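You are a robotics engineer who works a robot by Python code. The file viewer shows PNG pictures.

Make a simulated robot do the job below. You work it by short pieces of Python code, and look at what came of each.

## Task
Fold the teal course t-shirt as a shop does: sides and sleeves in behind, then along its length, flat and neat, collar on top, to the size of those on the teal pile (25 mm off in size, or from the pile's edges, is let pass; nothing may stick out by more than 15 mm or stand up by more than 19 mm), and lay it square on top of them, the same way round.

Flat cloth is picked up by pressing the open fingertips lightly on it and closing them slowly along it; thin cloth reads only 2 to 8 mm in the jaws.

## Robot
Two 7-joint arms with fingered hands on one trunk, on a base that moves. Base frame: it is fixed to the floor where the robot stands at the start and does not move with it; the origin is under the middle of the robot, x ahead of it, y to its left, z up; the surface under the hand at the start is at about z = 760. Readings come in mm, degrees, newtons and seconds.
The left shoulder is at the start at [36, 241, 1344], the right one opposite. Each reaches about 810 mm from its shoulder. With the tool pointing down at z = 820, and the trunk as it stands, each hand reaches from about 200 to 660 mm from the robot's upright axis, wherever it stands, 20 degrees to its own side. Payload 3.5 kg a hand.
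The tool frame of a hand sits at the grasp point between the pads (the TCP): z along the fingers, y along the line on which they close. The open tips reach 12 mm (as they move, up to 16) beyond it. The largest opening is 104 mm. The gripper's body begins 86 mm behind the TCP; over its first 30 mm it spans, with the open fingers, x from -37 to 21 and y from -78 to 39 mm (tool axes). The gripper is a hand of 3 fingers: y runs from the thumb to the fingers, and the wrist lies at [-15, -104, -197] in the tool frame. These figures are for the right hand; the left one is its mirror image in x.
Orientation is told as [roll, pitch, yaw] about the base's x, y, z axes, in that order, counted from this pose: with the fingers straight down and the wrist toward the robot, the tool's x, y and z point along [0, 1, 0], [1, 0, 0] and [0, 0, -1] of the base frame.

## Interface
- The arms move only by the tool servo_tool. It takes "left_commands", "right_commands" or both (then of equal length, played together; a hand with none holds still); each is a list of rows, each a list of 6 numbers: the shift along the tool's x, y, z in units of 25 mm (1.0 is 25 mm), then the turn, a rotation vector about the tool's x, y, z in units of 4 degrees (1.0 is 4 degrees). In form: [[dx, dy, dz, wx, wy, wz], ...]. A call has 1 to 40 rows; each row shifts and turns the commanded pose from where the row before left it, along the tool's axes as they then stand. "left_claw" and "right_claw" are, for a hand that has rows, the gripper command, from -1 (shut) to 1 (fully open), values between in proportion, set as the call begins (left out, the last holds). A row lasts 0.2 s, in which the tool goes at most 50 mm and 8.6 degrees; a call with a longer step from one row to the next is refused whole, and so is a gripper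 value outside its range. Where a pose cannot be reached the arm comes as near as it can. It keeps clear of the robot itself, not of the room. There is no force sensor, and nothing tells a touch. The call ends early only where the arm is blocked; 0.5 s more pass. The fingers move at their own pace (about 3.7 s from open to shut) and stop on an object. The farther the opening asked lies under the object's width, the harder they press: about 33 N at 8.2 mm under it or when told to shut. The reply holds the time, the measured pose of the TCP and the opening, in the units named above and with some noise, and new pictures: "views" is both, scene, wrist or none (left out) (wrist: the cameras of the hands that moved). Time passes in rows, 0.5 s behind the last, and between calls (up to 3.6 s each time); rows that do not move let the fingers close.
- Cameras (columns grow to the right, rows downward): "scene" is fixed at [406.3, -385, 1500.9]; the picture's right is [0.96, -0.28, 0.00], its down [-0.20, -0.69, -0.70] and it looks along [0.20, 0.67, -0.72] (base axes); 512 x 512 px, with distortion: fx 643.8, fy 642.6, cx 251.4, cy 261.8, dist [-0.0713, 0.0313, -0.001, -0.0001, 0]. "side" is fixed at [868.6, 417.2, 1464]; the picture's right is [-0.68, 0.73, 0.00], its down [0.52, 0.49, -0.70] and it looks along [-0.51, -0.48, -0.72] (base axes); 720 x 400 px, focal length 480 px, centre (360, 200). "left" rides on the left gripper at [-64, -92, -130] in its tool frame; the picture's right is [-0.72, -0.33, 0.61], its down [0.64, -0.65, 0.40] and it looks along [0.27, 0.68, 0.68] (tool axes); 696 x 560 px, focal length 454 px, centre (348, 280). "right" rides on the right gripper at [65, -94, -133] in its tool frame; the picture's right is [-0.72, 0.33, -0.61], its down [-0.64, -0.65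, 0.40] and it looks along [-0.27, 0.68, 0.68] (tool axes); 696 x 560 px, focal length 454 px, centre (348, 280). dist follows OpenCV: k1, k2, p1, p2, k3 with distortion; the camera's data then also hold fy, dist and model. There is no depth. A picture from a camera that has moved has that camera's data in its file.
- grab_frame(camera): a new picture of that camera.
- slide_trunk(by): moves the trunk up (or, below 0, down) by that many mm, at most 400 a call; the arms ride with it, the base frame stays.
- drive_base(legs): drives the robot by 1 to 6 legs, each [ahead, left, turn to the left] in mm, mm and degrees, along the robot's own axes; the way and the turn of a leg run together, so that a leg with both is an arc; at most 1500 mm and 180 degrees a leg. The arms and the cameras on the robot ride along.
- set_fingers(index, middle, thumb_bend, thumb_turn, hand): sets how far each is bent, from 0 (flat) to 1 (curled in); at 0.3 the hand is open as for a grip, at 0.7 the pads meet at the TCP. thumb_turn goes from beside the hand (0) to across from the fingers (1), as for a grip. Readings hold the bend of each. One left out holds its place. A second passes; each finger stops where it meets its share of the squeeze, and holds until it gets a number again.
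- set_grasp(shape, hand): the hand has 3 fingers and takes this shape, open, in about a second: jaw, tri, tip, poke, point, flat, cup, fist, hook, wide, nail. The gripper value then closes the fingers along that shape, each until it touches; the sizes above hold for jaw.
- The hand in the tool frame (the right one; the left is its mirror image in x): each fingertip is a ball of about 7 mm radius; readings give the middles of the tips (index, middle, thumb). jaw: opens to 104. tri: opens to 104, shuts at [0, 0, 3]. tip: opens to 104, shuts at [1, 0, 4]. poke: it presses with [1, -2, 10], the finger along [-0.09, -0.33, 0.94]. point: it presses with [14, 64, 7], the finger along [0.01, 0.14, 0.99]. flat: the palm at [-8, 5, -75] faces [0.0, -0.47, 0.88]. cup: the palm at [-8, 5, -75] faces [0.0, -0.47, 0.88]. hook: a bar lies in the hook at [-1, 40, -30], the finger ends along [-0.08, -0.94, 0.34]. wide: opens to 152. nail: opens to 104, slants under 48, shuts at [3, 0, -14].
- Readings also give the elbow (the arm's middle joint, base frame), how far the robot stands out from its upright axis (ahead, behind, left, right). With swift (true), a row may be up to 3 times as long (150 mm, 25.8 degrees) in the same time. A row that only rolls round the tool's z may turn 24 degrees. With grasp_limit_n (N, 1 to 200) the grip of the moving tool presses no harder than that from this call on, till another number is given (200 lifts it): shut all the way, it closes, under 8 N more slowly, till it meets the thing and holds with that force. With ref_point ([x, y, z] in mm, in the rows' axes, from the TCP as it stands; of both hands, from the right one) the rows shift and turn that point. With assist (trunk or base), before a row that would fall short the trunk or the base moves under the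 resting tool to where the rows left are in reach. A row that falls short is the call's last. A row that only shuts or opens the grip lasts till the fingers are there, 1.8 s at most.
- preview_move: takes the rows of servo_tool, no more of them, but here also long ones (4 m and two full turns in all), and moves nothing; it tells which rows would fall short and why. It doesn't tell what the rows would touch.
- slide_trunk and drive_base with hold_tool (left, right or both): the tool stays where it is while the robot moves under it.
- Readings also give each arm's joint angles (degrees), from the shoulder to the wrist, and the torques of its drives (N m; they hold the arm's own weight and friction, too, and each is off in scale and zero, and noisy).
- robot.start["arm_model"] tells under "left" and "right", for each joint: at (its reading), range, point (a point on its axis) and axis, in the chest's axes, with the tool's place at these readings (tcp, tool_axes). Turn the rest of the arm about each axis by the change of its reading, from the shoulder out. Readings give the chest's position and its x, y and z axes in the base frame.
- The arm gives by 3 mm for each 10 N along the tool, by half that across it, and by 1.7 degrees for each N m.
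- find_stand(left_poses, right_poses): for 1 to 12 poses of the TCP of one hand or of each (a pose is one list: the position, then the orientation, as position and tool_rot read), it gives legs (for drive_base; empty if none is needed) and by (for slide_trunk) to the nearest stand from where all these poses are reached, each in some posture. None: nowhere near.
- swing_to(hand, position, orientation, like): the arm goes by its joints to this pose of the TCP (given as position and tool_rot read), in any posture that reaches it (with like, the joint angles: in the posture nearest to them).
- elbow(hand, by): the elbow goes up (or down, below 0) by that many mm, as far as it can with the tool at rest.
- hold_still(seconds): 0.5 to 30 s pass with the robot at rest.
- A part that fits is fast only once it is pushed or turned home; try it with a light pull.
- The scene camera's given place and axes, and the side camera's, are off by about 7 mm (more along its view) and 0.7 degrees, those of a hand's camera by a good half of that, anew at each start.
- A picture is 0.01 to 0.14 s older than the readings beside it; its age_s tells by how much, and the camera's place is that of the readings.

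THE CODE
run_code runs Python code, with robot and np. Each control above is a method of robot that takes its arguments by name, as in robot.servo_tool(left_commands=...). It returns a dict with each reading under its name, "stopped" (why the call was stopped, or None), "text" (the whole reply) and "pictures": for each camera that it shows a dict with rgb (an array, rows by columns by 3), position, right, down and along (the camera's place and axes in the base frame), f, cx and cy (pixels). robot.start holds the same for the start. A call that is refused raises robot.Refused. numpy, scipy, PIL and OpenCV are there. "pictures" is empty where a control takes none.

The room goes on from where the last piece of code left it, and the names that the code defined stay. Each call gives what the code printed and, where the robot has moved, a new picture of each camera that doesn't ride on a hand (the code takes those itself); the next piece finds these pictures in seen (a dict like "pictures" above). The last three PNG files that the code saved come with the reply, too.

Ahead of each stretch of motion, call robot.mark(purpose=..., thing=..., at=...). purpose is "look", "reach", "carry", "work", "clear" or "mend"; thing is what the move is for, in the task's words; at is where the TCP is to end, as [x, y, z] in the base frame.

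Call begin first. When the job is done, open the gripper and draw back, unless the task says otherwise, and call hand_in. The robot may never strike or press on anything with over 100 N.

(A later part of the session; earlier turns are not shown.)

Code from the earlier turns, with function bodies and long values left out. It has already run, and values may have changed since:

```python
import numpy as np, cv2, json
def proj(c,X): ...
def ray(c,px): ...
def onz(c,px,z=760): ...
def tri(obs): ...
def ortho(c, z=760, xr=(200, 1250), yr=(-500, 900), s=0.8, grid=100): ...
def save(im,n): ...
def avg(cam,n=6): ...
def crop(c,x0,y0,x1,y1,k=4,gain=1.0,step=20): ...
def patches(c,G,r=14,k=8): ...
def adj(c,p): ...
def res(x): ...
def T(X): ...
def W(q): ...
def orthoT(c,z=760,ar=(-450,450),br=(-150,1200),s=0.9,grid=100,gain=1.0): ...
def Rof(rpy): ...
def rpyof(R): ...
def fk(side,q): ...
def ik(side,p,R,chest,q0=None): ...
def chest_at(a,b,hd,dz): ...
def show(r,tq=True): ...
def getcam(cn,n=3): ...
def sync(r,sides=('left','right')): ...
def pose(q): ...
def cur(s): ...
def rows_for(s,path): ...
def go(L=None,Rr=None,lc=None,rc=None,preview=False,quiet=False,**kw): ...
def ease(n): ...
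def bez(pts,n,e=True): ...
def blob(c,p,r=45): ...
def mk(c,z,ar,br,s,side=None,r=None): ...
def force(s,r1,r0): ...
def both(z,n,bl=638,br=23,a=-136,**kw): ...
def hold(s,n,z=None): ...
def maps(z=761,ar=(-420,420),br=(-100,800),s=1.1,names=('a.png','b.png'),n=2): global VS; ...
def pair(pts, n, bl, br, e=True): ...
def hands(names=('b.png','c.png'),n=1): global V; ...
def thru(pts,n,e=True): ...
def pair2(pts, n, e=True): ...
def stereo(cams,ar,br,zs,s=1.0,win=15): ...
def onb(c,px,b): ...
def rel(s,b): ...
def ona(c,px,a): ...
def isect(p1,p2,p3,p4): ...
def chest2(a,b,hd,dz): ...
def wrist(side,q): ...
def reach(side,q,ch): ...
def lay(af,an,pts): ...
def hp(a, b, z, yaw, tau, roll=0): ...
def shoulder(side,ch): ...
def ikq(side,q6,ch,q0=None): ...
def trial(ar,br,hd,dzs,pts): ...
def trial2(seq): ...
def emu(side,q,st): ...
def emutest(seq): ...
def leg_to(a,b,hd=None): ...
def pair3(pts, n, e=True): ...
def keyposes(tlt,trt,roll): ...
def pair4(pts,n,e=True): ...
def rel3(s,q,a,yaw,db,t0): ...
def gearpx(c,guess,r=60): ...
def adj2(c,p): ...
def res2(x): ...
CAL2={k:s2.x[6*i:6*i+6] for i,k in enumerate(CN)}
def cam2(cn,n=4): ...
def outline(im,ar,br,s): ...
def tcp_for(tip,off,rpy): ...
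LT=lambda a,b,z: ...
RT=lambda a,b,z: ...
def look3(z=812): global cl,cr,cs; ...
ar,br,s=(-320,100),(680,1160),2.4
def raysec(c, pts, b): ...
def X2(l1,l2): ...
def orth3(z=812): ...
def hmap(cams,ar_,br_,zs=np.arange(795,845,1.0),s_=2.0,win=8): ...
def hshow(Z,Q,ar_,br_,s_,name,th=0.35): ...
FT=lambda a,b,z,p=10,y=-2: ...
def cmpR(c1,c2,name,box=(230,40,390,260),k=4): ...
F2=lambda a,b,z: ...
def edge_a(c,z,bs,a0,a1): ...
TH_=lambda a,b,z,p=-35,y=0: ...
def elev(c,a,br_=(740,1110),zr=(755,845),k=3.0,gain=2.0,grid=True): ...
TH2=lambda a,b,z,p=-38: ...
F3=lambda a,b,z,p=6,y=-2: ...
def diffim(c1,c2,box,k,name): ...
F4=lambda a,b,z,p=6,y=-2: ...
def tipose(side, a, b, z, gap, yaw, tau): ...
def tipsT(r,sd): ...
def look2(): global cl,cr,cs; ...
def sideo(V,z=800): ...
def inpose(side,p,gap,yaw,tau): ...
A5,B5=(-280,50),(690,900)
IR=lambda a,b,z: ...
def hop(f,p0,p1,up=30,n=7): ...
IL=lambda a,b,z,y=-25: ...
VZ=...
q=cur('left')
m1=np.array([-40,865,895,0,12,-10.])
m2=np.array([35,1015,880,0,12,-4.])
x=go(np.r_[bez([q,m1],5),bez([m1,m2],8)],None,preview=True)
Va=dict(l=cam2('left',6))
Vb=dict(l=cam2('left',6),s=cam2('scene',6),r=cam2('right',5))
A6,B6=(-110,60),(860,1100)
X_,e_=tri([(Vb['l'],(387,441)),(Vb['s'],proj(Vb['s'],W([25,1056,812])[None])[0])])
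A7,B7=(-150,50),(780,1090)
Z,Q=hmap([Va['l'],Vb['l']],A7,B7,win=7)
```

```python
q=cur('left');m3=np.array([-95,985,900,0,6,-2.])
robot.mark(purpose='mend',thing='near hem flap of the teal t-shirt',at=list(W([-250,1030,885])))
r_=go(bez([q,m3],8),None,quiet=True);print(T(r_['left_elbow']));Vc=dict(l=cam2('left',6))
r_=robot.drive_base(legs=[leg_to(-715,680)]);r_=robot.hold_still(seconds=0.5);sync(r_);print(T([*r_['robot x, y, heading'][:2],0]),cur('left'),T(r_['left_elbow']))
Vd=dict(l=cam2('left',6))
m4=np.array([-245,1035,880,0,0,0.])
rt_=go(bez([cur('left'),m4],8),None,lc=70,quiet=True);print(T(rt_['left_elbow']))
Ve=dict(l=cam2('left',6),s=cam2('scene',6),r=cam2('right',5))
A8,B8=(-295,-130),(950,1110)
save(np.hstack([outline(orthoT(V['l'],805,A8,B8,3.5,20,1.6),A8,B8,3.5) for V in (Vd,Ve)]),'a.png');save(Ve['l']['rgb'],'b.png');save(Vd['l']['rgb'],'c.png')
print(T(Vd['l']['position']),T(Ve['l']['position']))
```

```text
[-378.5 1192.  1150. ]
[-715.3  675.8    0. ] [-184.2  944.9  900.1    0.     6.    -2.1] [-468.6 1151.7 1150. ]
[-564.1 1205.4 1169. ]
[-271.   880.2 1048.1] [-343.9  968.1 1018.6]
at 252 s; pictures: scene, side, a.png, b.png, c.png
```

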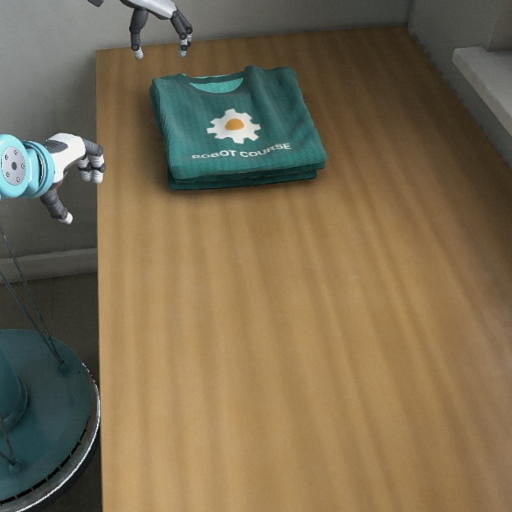

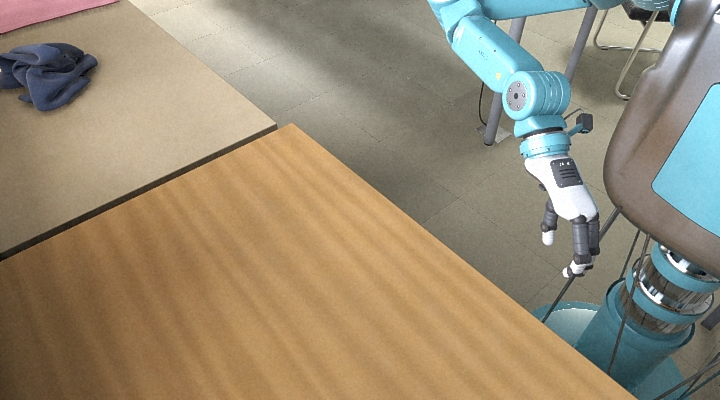

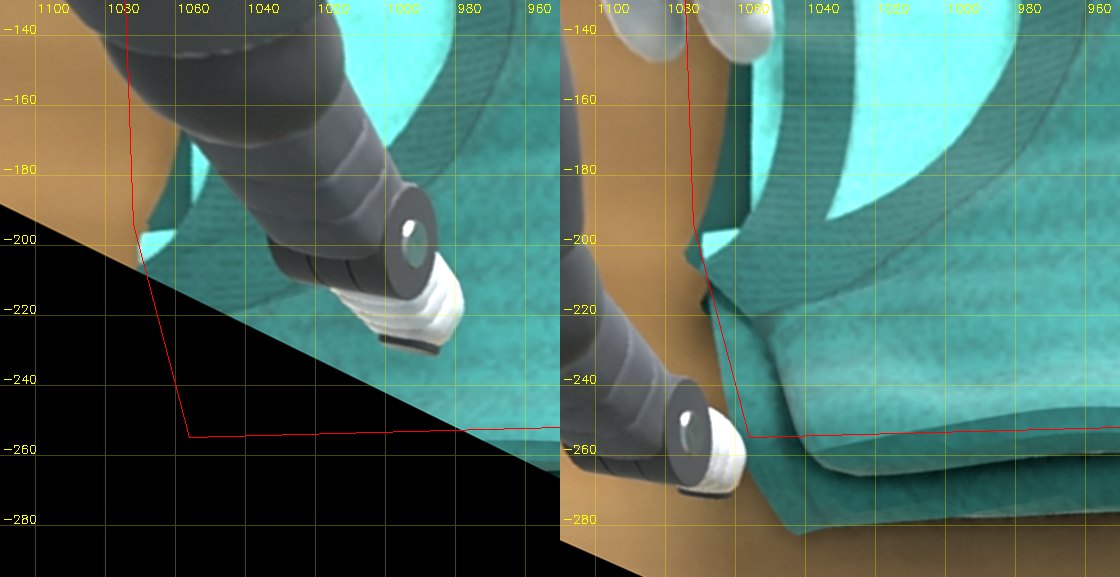

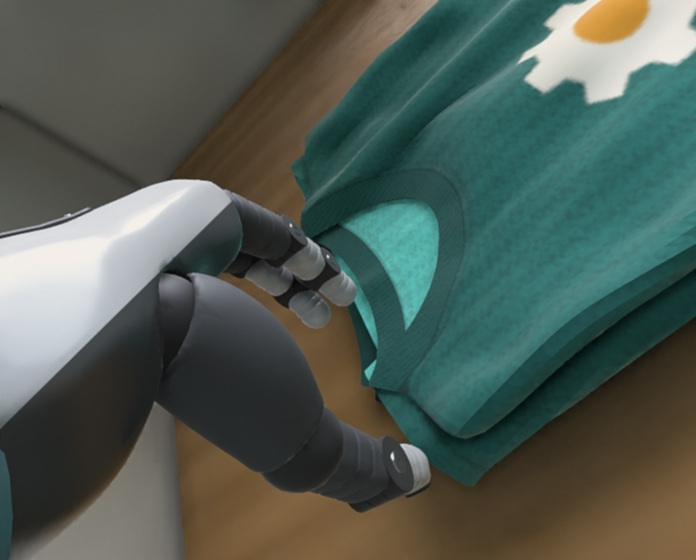

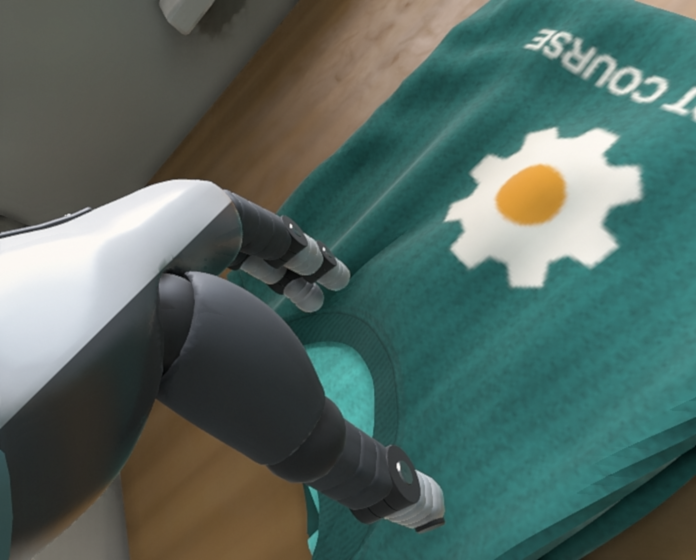

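```python
TH3=lambda a,b,z,p=-22:tcp_for([a,b,z],[0.2,-29.7,3.6],[0,p,0])
q=cur('left')
p1_=bez([q,TH3(-240,1056,860,-18),TH3(-236,1054,830)],8);p2_=bez([TH3(-236,1054,830),TH3(-236,1054,811)],5)
p3_=bez([TH3(-236,1054,811),TH3(-208,1056,810)],10)
x=go(np.r_[p1_,p2_,p3_],None,preview=True)
if 'every row' in x['text']:
    robot.mark(purpose='mend',thing='near hem flap of the teal t-shirt',at=list(W(p3_[-1][:3])))
    ra_=go(p1_,None,lc=44,quiet=True);print(T(ra_['left_elbow']),T(ra_['left_position'])-cur('left')[:3])
    rb_=go(p2_,None,quiet=True);print(tipsT(rb_,'left'),T(rb_['left_position'])-cur('left')[:3],force('left',rb_,ra_))
    Vf=dict(l=cam2('left',3),s=cam2('scene',6),r=cam2('right',3))
    save(crop(Vf['s'],120,30,260,130,6,1.3),'a.png');save(crop(Vf['l'],250,280,600,560,3,1.8),'b.png');save(Vf['r']['rgb'],'c.png')
```

```text
every row is in reach
left fingertips at the last pose, as now bent (base frame): [[668.0, 797.0, 837.0], [670.0, 814.0, 837.0], [590.0, 812.0, 806.0]]
[-576.9 1202.  1137. ] [ 0.6  0.2 -0.1]
[[-180.4 1047.6  832.8]
 [-181.4 1064.7  833.7]
 [-235.8 1053.5  812.8]] [0.6 0.2 0.3] [-5.   0.8  5.4]
at 256 s; pictures: scene, side, a.png, b.png, c.png
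```

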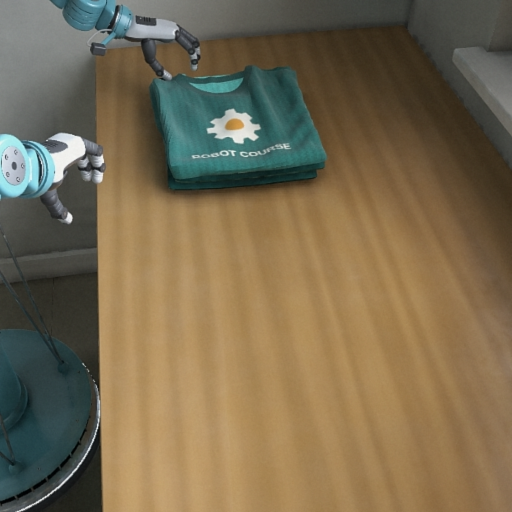

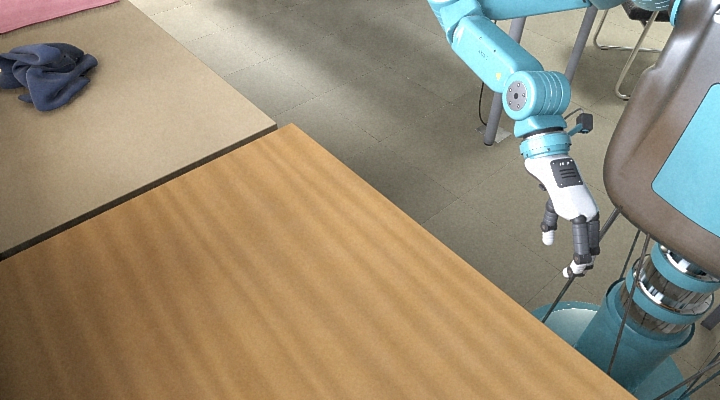

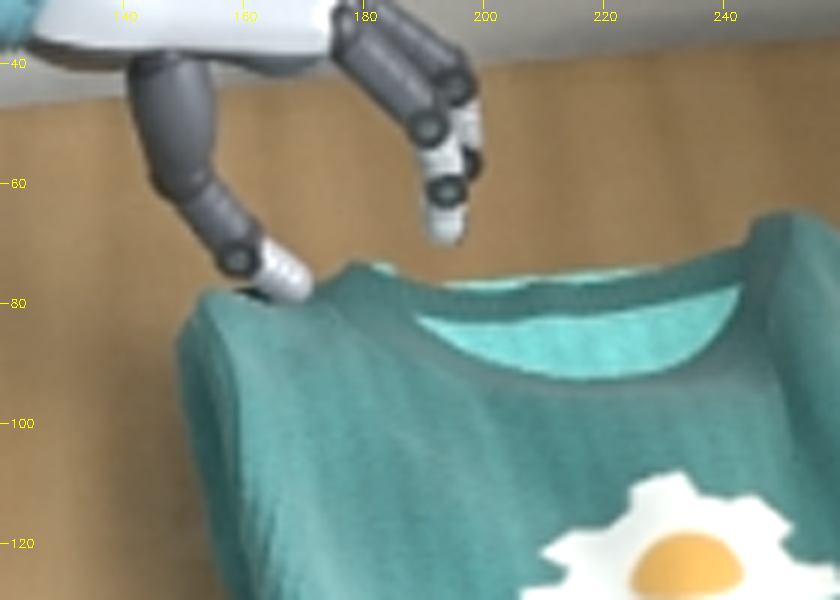

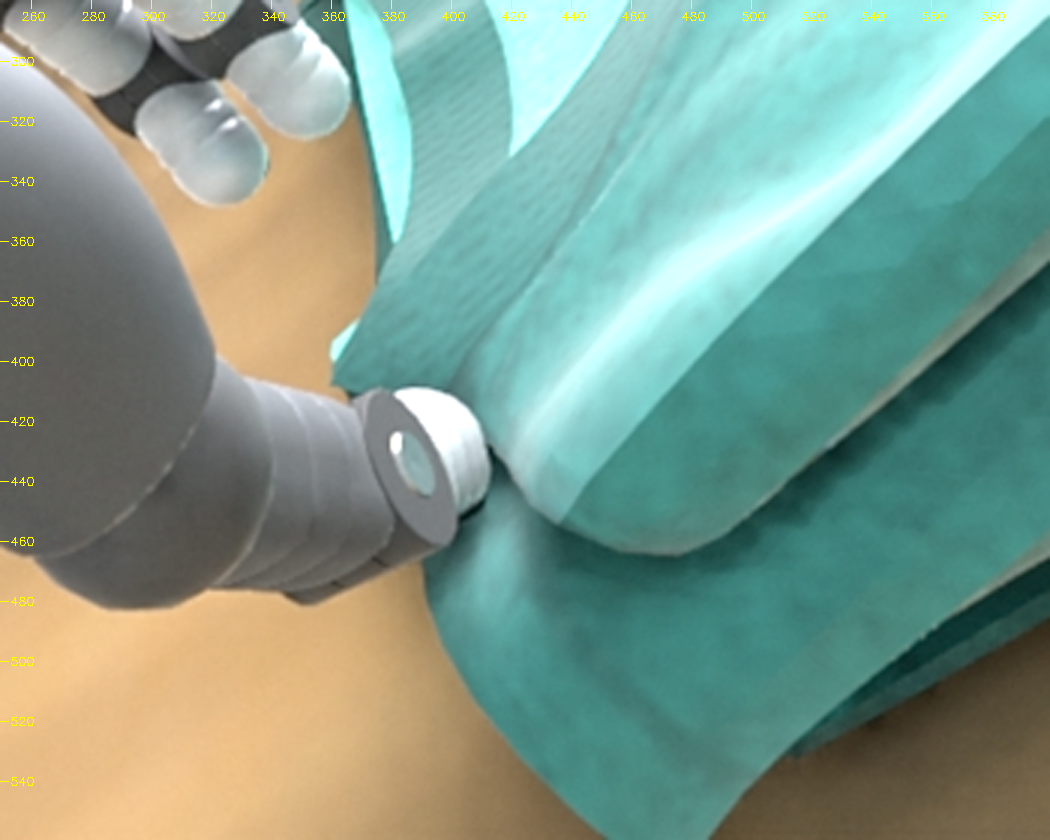

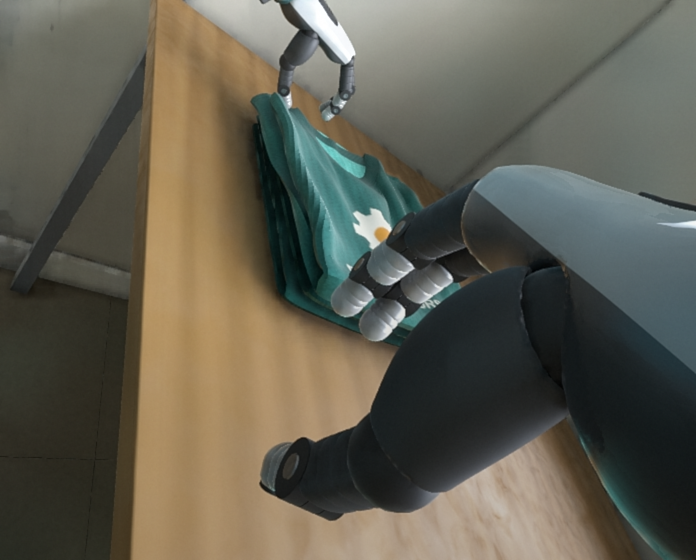

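```python
rc__=go(bez([cur('left'),TH3(-222,1055,810.5)],7),None,quiet=True);print(tipsT(rc__,'left')[2],T(rc__['left_position'])-cur('left')[:3],force('left',rc__,rb_))
Vg=dict(l=cam2('left',3),s=cam2('scene',6),r=cam2('right',3))
bsn=[850,900,930,950,980,1000,1020,1035,1045]
for V in (Ve,Vf,Vg): print(edge_a(V['s'],795,bsn,-245,-295),edge_a(V['s'],815,[800,900,960,1000,1020],0,50))
diffim(Vf['s'],Vg['s'],(130,45,340,200),5,'a.png');save(crop(Vg['l'],250,280,600,560,3,1.8),'b.png')
```

```text
[-222.  1054.9  810.5] [-0.2  0.3  0.4] [-1.2 -0.4  0.4]
[-259.2, -268.8, -270.8, -271.0, -272.8, -273.5, -275.0, -275.0, -274.0] [22.5, 21.5, 23.2, 26.8, 30.2]
[-259.2, -268.2, -271.0, -271.0, -272.8, -273.8, -274.8, -274.5, -274.0] [22.5, 21.8, 23.2, 26.8, 30.2]
[-259.0, -267.8, -270.0, -270.2, -271.0, -271.2, -270.2, -269.8, -269.0] [22.5, 21.8, 23.2, 26.8, 30.2]
at 257 s; pictures: scene, side, a.png, b.png
```

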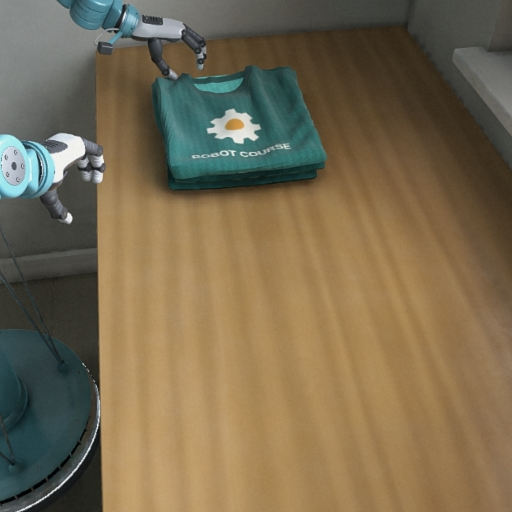

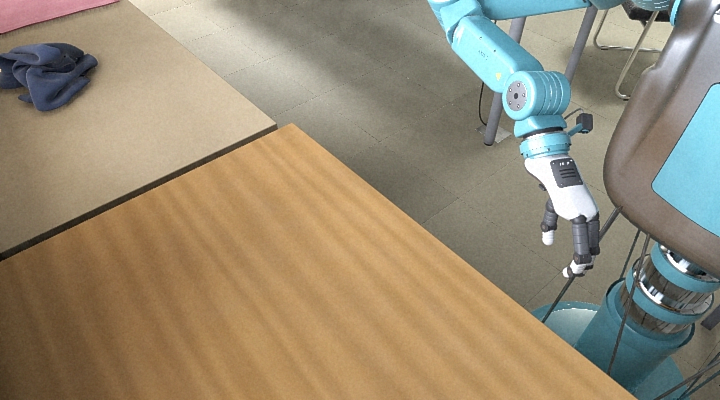

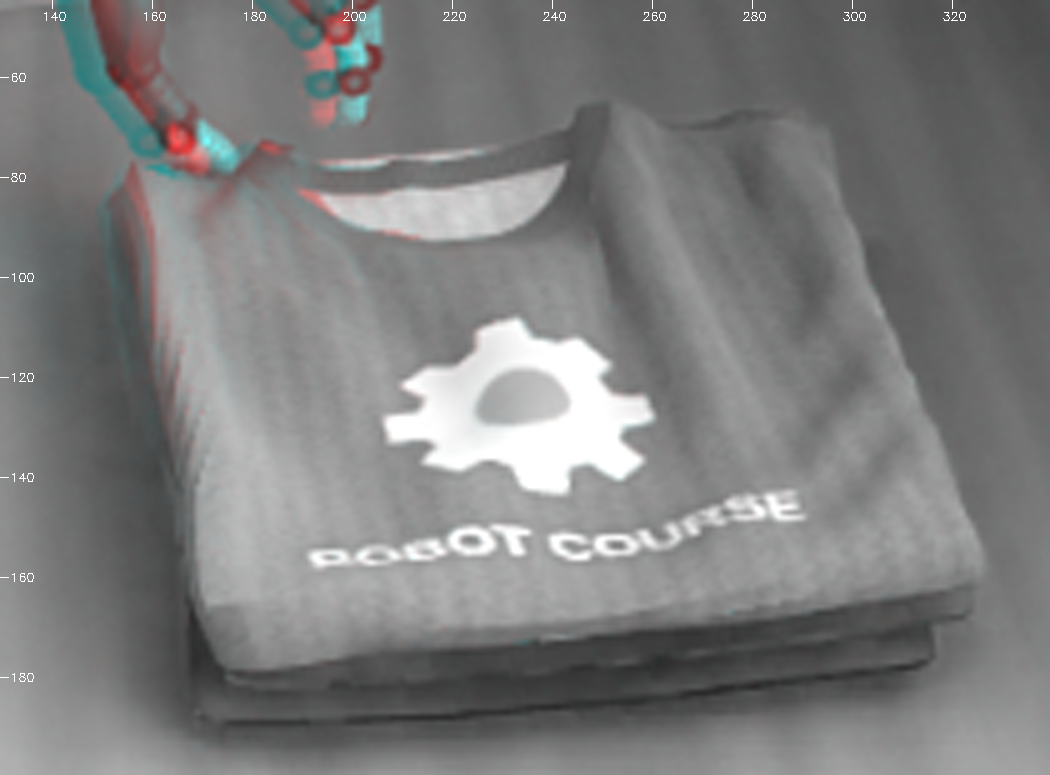

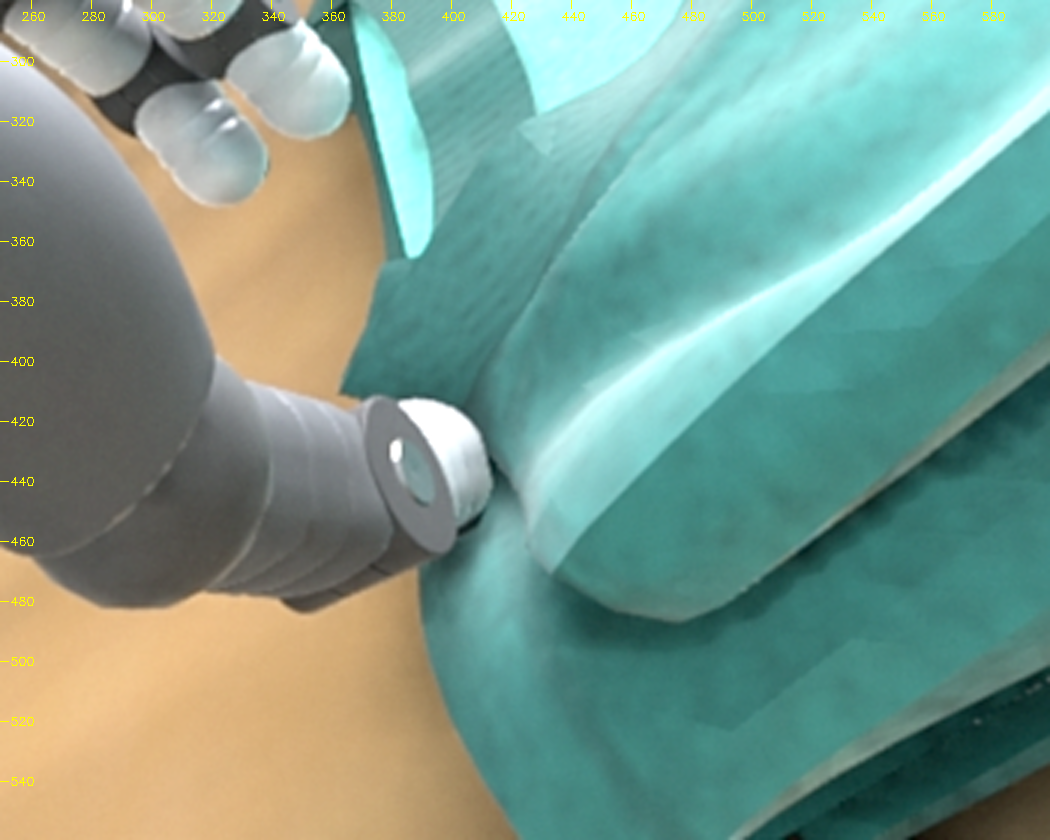

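```python
rd_=go(bez([cur('left'),TH3(-200,1059,810)],10),None,quiet=True);print(tipsT(rd_,'left')[2],T(rd_['left_position'])-cur('left')[:3],force('left',rd_,rb_))
Vh=dict(l=cam2('left',3),s=cam2('scene',6),r=cam2('right',3))
for V in (Vg,Vh): print(edge_a(V['s'],795,bsn,-243,-290),edge_a(V['s'],815,[800,900,960,1000,1020],0,50))
save(crop(Vh['s'],130,45,340,200,5,1.2),'a.png');save(np.clip(Vh['l']['rgb']*1.4,0,255).astype(np.uint8),'b.png');save(crop(Vh['r'],220,60,420,330,4,1.4),'c.png')
```

```text
[-198.8 1059.1  810. ] [1.  0.5 0.5] [-3.3 -0.3  1.1]
[-258.5, -267.5, -269.8, -270.5, -271.0, -271.2, -270.2, -269.8, -269.0] [22.5, 21.8, 23.2, 26.8, 30.2]
[-258.0, -263.2, -265.0, -264.2, -263.2, -262.0, -261.0, -259.5, -258.0] [22.5, 21.8, 23.5, 26.8, 30.5]
at 260 s; pictures: scene, side, a.png, b.png, c.png
```

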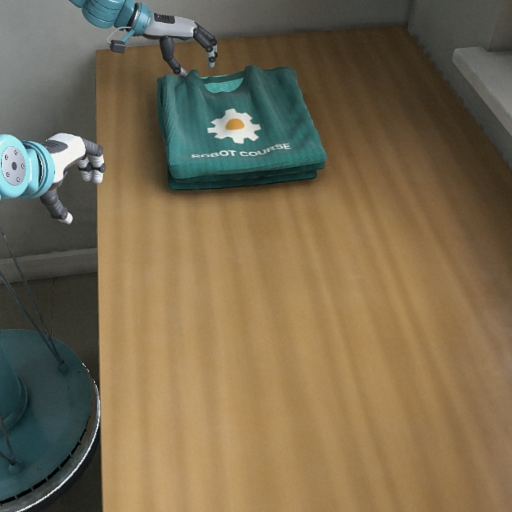

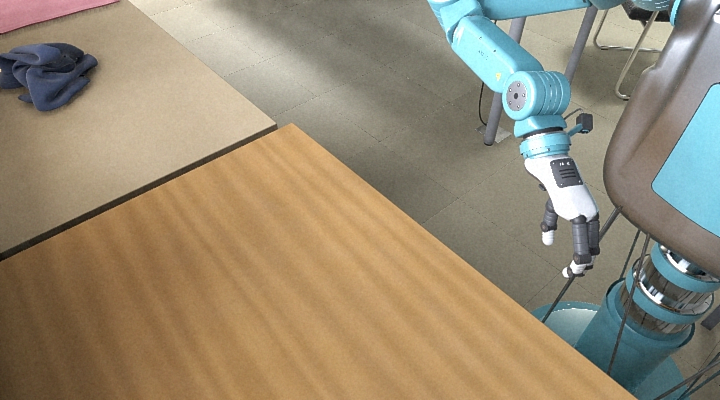

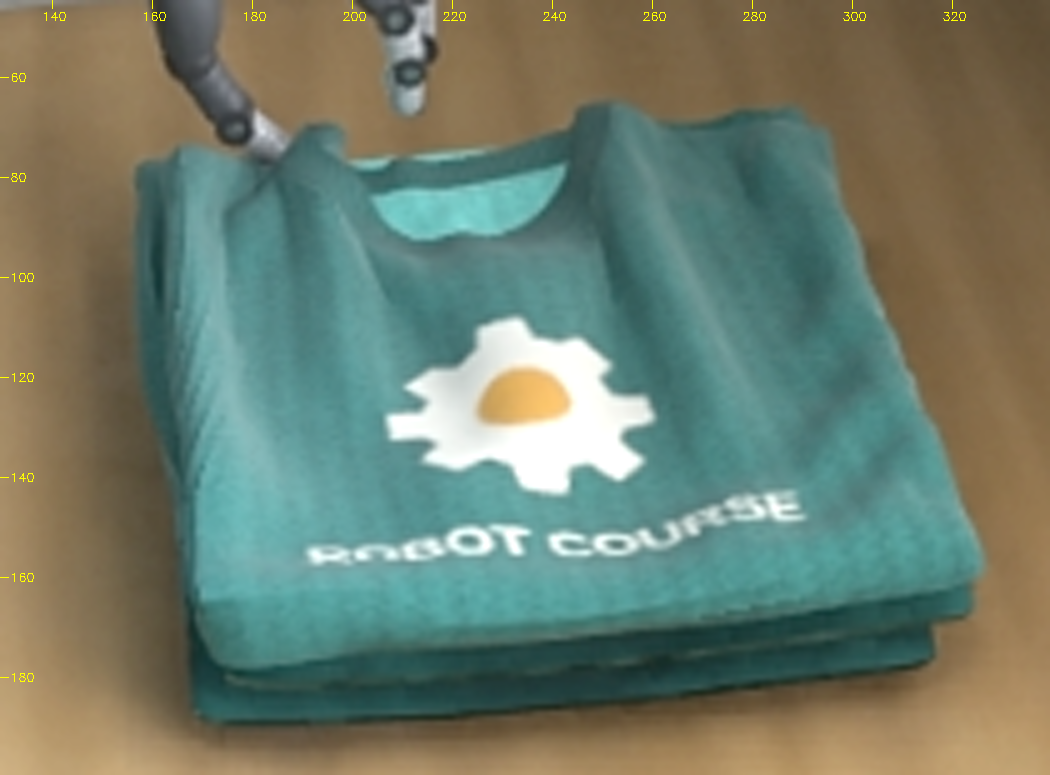

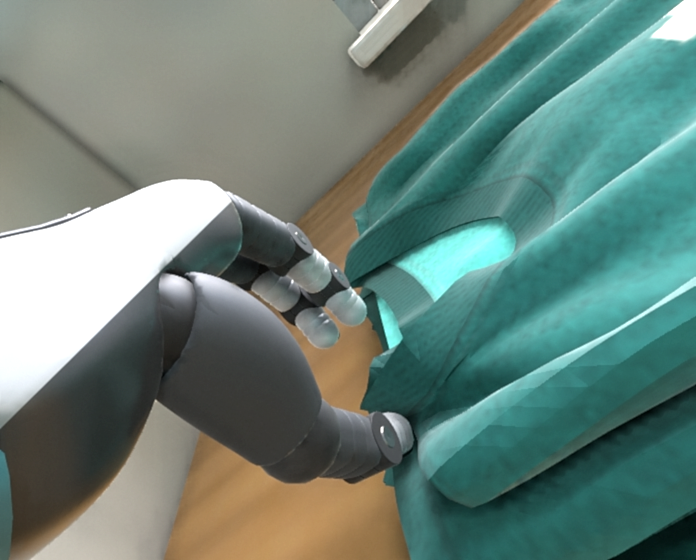

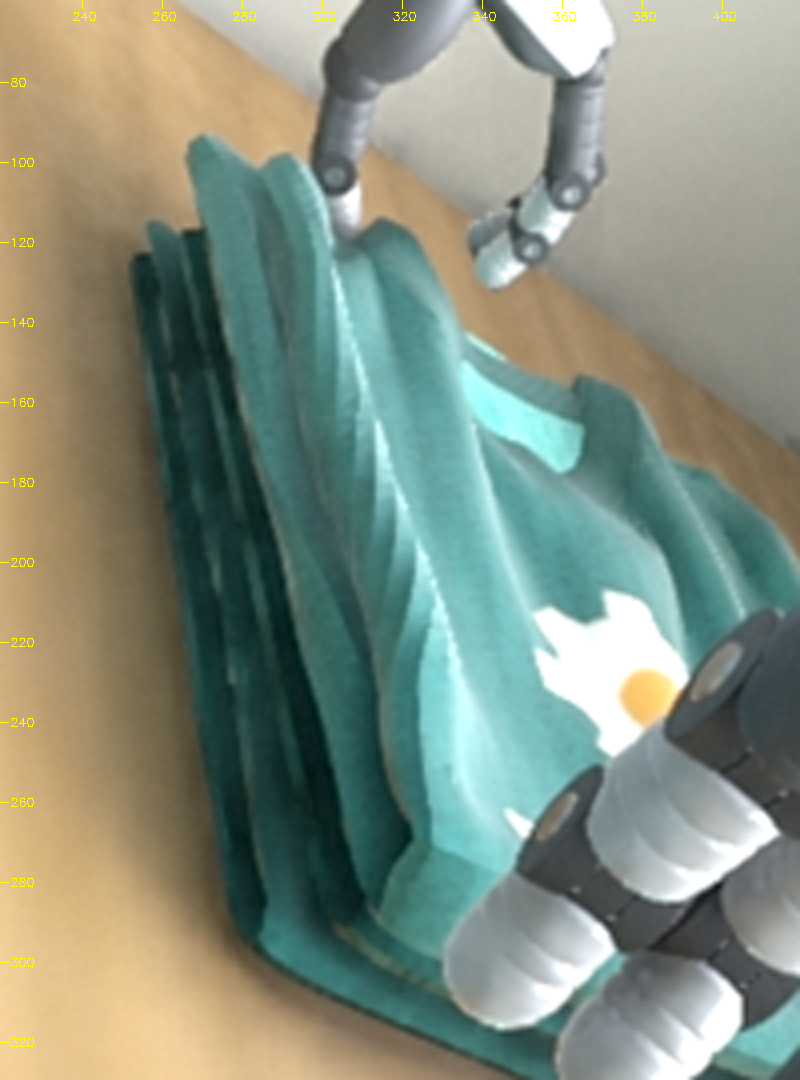

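```python
re_=go(bez([cur('left'),TH3(-191,1059,810)],5),None,quiet=True);print(tipsT(re_,'left')[2],T(re_['left_position'])-cur('left')[:3])
c1=cam2('scene',5);print(edge_a(c1,795,bsn,-243,-290),edge_a(c1,815,[800,900,960,1000,1020],0,50))
q=cur('left');m5=np.array([-235,1040,880,0,0,0.])
rf_=go(bez([q,TH3(-191,1066,835),TH3(-205,1066,870,-14),m5],9),None,lc=92,quiet=True);print(T(rf_['left_elbow']))
Vi=dict(l=cam2('left',5),s=cam2('scene',6),r=cam2('right',3))
print(edge_a(Vi['s'],795,bsn,-243,-290),edge_a(Vi['s'],815,[800,900,960,1000,1020],0,50))
save(crop(Vi['s'],130,45,340,200,5,1.2),'a.png');save(np.clip(Vi['l']['rgb']*1.4,0,255).astype(np.uint8),'b.png');save(crop(Vi['r'],220,60,420,330,4,1.4),'c.png')
```

```text
[-190.8 1059.3  810.1] [-0.   0.7  0.5]
[-258.0, -261.5, -263.0, -262.2, -260.8, -259.2, -257.0, -256.0, -254.0] [22.5, 21.8, 23.5, 27.0, 30.5]
[-555.9 1203.3 1174. ]
[-258.5, -263.2, -265.2, -264.8, -262.8, -261.5, -260.0, -258.8, -257.0] [22.5, 22.0, 23.5, 27.0, 30.5]
at 264 s; pictures: scene, side, a.png, b.png, c.png
```

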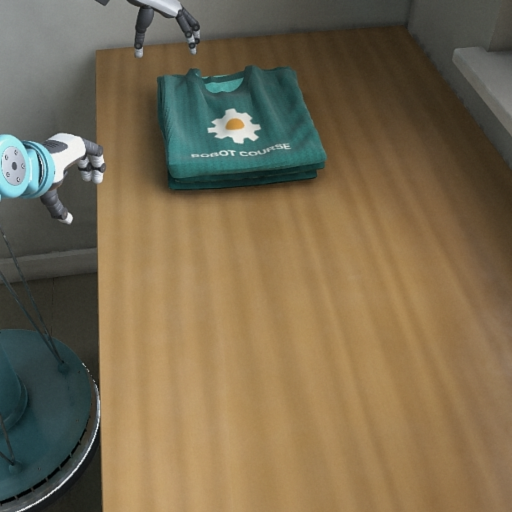

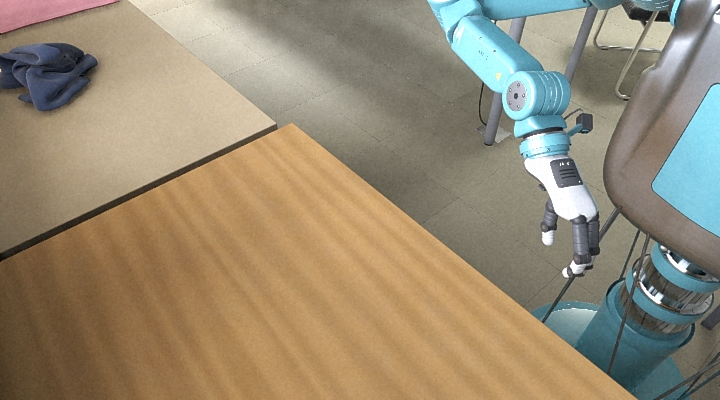

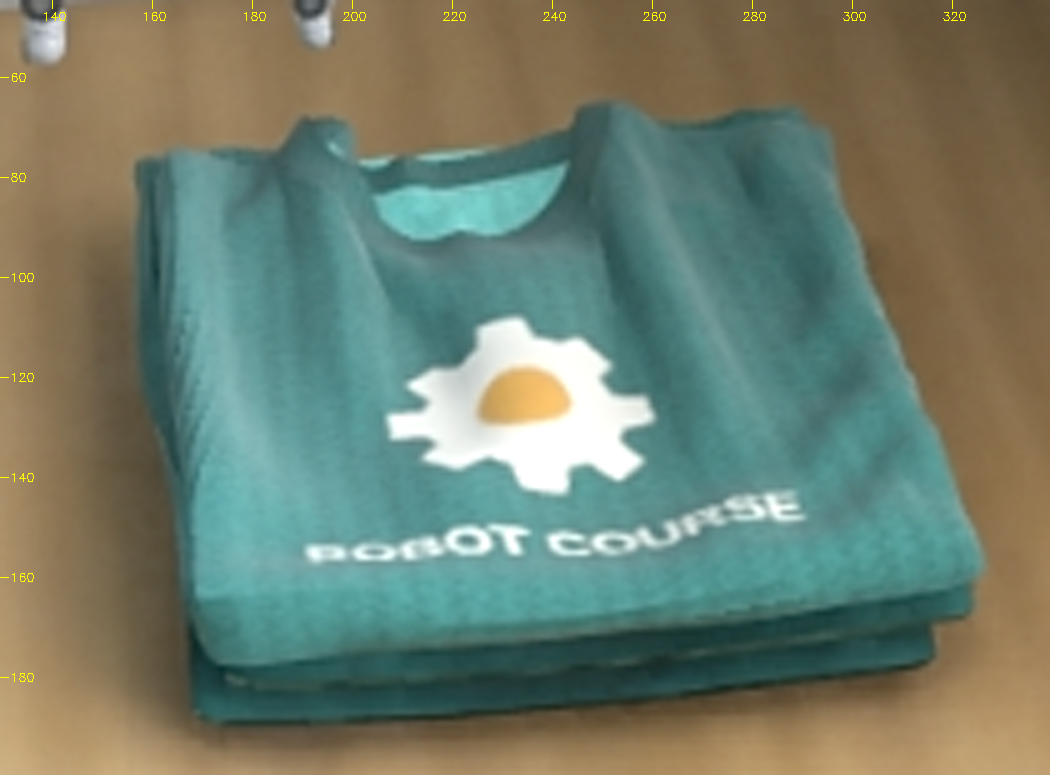

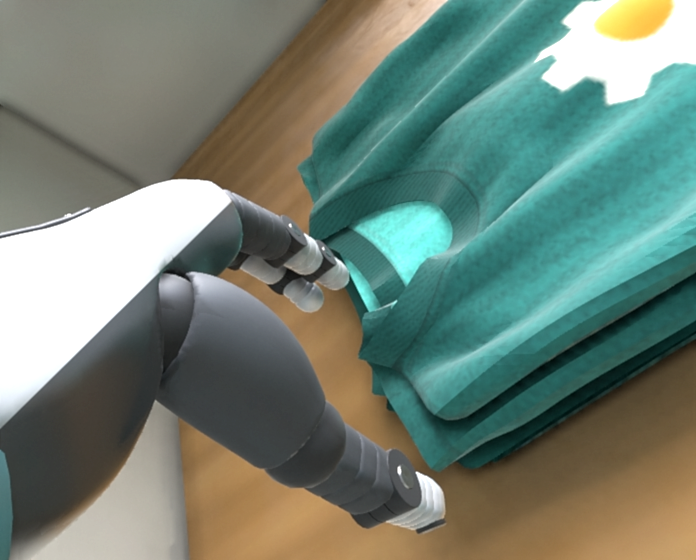

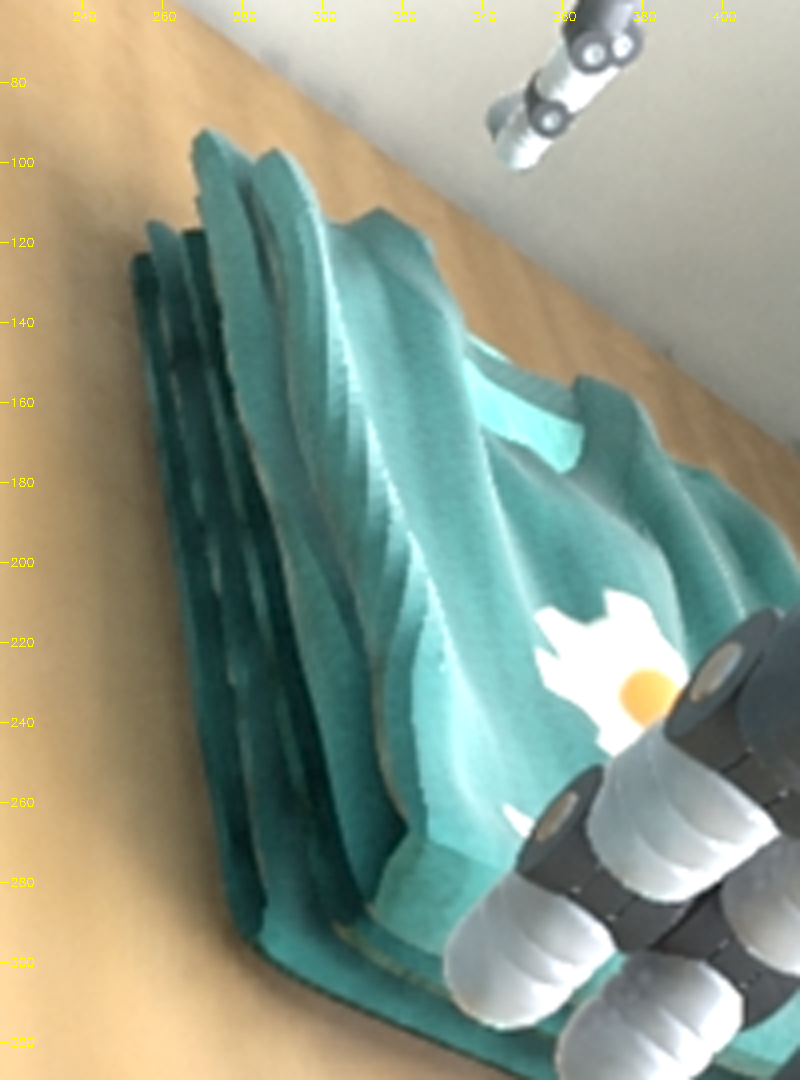

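```python
q=cur('left')
p1_=bez([q,F3(-210,1018,865),F3(-212,1016,817.5)],9)
p2_=thru([F3(-212,1016,817.5),F3(-222,1018,818),F3(-233,1020,819.5)],8)
robot.mark(purpose='mend',thing='top layer of the teal t-shirt',at=list(W(p2_[-1][:3])))
rg_=go(np.r_[p1_,p2_],None,quiet=True);print(tipsT(rg_,'left')[:2],T(rg_['left_elbow']))
Vj=dict(l=cam2('left',3),s=cam2('scene',6),r=cam2('right',3))
print(edge_a(Vj['s'],795,bsn,-243,-290))
save(crop(Vj['s'],130,45,340,200,5,1.2),'a.png');save(np.clip(Vj['l']['rgb']*1.4,0,255).astype(np.uint8),'b.png');save(crop(Vj['r'],220,60,420,330,4,1.4),'c.png')
```

```text
[[-231.9 1011.   819.9]
 [-231.1 1029.   820.9]] [-554.7 1201.5 1163. ]
[-258.5, -264.5, -266.8, -266.0, -264.0, -263.2, -262.8, -262.2, -261.8]
at 267 s; pictures: scene, side, a.png, b.png, c.png
```

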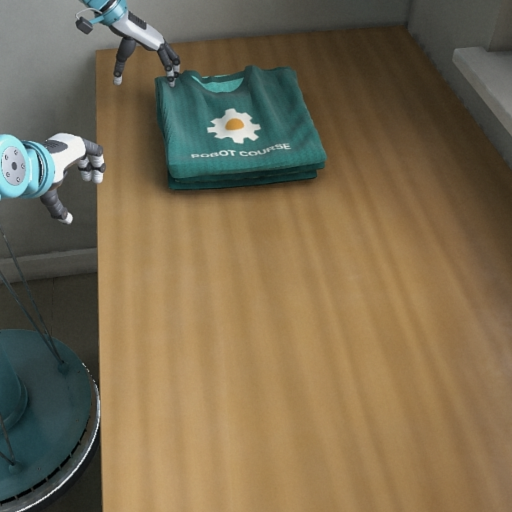

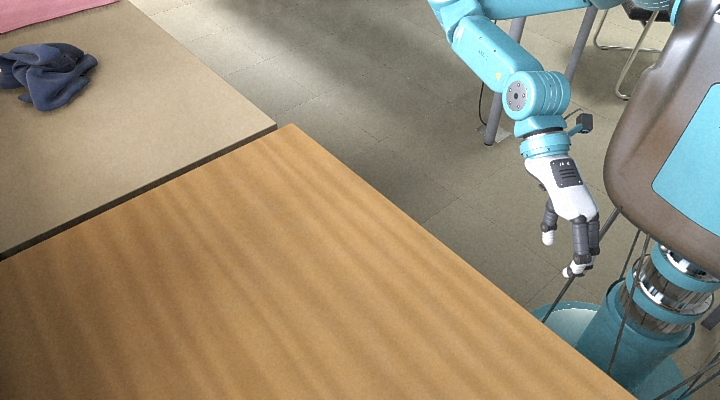

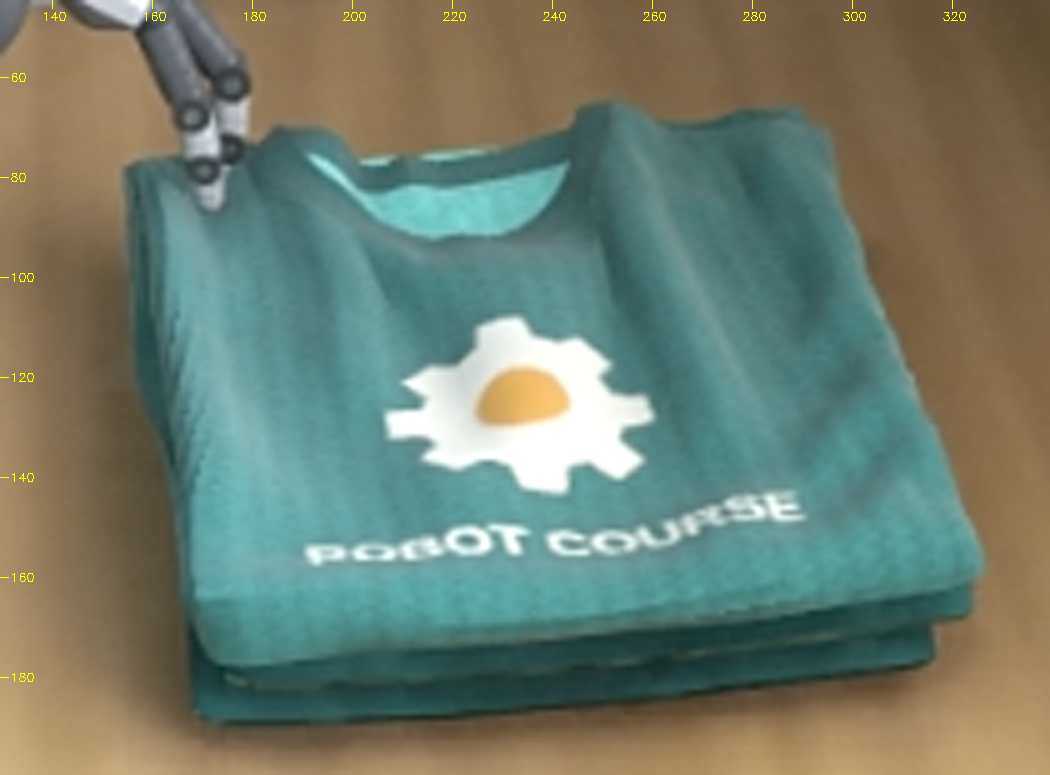

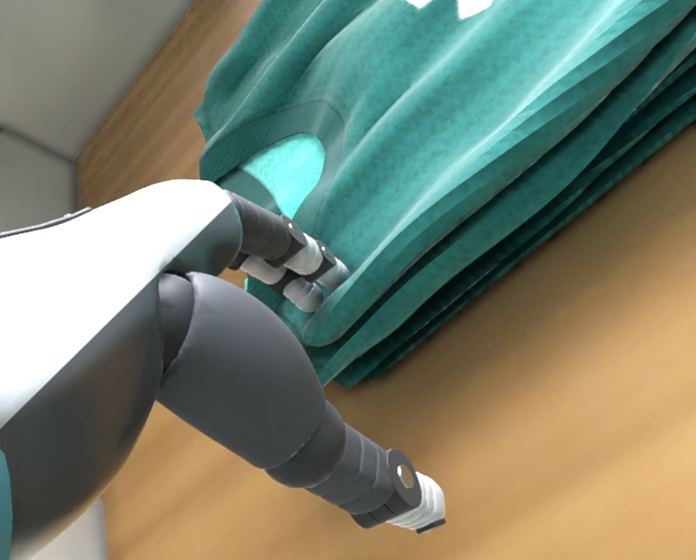

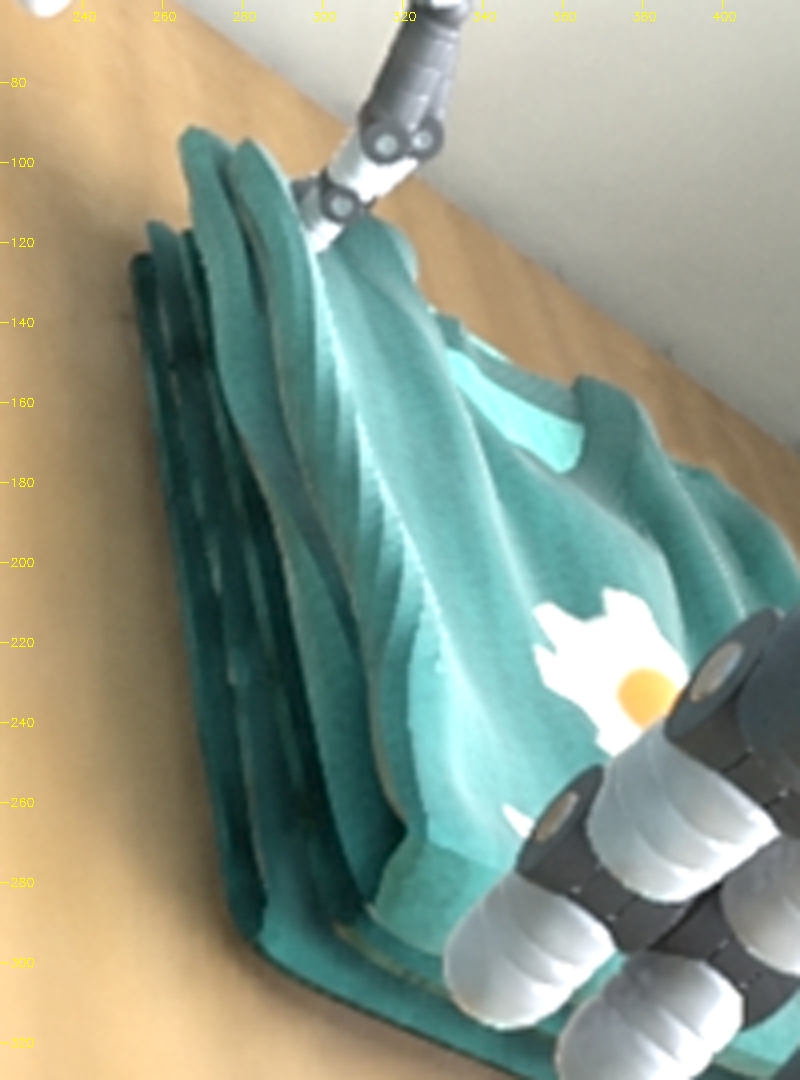

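```python
print(cur('left'),cur('right'))
```

```text
[-284.5 1019.1  829.3    0.     6.    -2. ] [-389.9  559.5  924.9    0.2  -15.1   60. ]
at 267 s; pictures: none, as the robot has not moved
```

```python
robot.mark(purpose="reach",thing="wave beside the collar of the teal t-shirt",at=list(W([-250,1000,900])))
p0=cur('left')
r=go(thru([p0,F3(-233,1020,835),F3(-232,1012,865)],4),None,quiet=True)
cA=cam2('left',3) if 'left' in CAL2 else None
print(CAL2.keys())
print(tipsT(r,'left'), T(r['left_elbow']))
cs=cam2('scene',6)
print(edge_a(cs,795,bsn,-243,-290),bsn)
save(outline(orthoT(cs,815,(-320,100),(680,1160),2.4,50,1.6),(-320,100),(680,1160),2.4),'a.png')
if cA is not None: save(cA['rgb'],'b.png')
```

```text
dict_keys(['scene', 'side', 'left', 'right'])
[[-230.8 1003.5  864.8]
 [-230.1 1021.5  865.8]
 [-336.3 1014.5  876.6]] [-561.2 1205.8 1177. ]
[-258.2, -264.5, -266.8, -266.0, -264.0, -263.2, -262.8, -261.8, -261.2] [850, 900, 930, 950, 980, 1000, 1020, 1035, 1045]
at 269 s; pictures: scene, side, a.png, b.png
```

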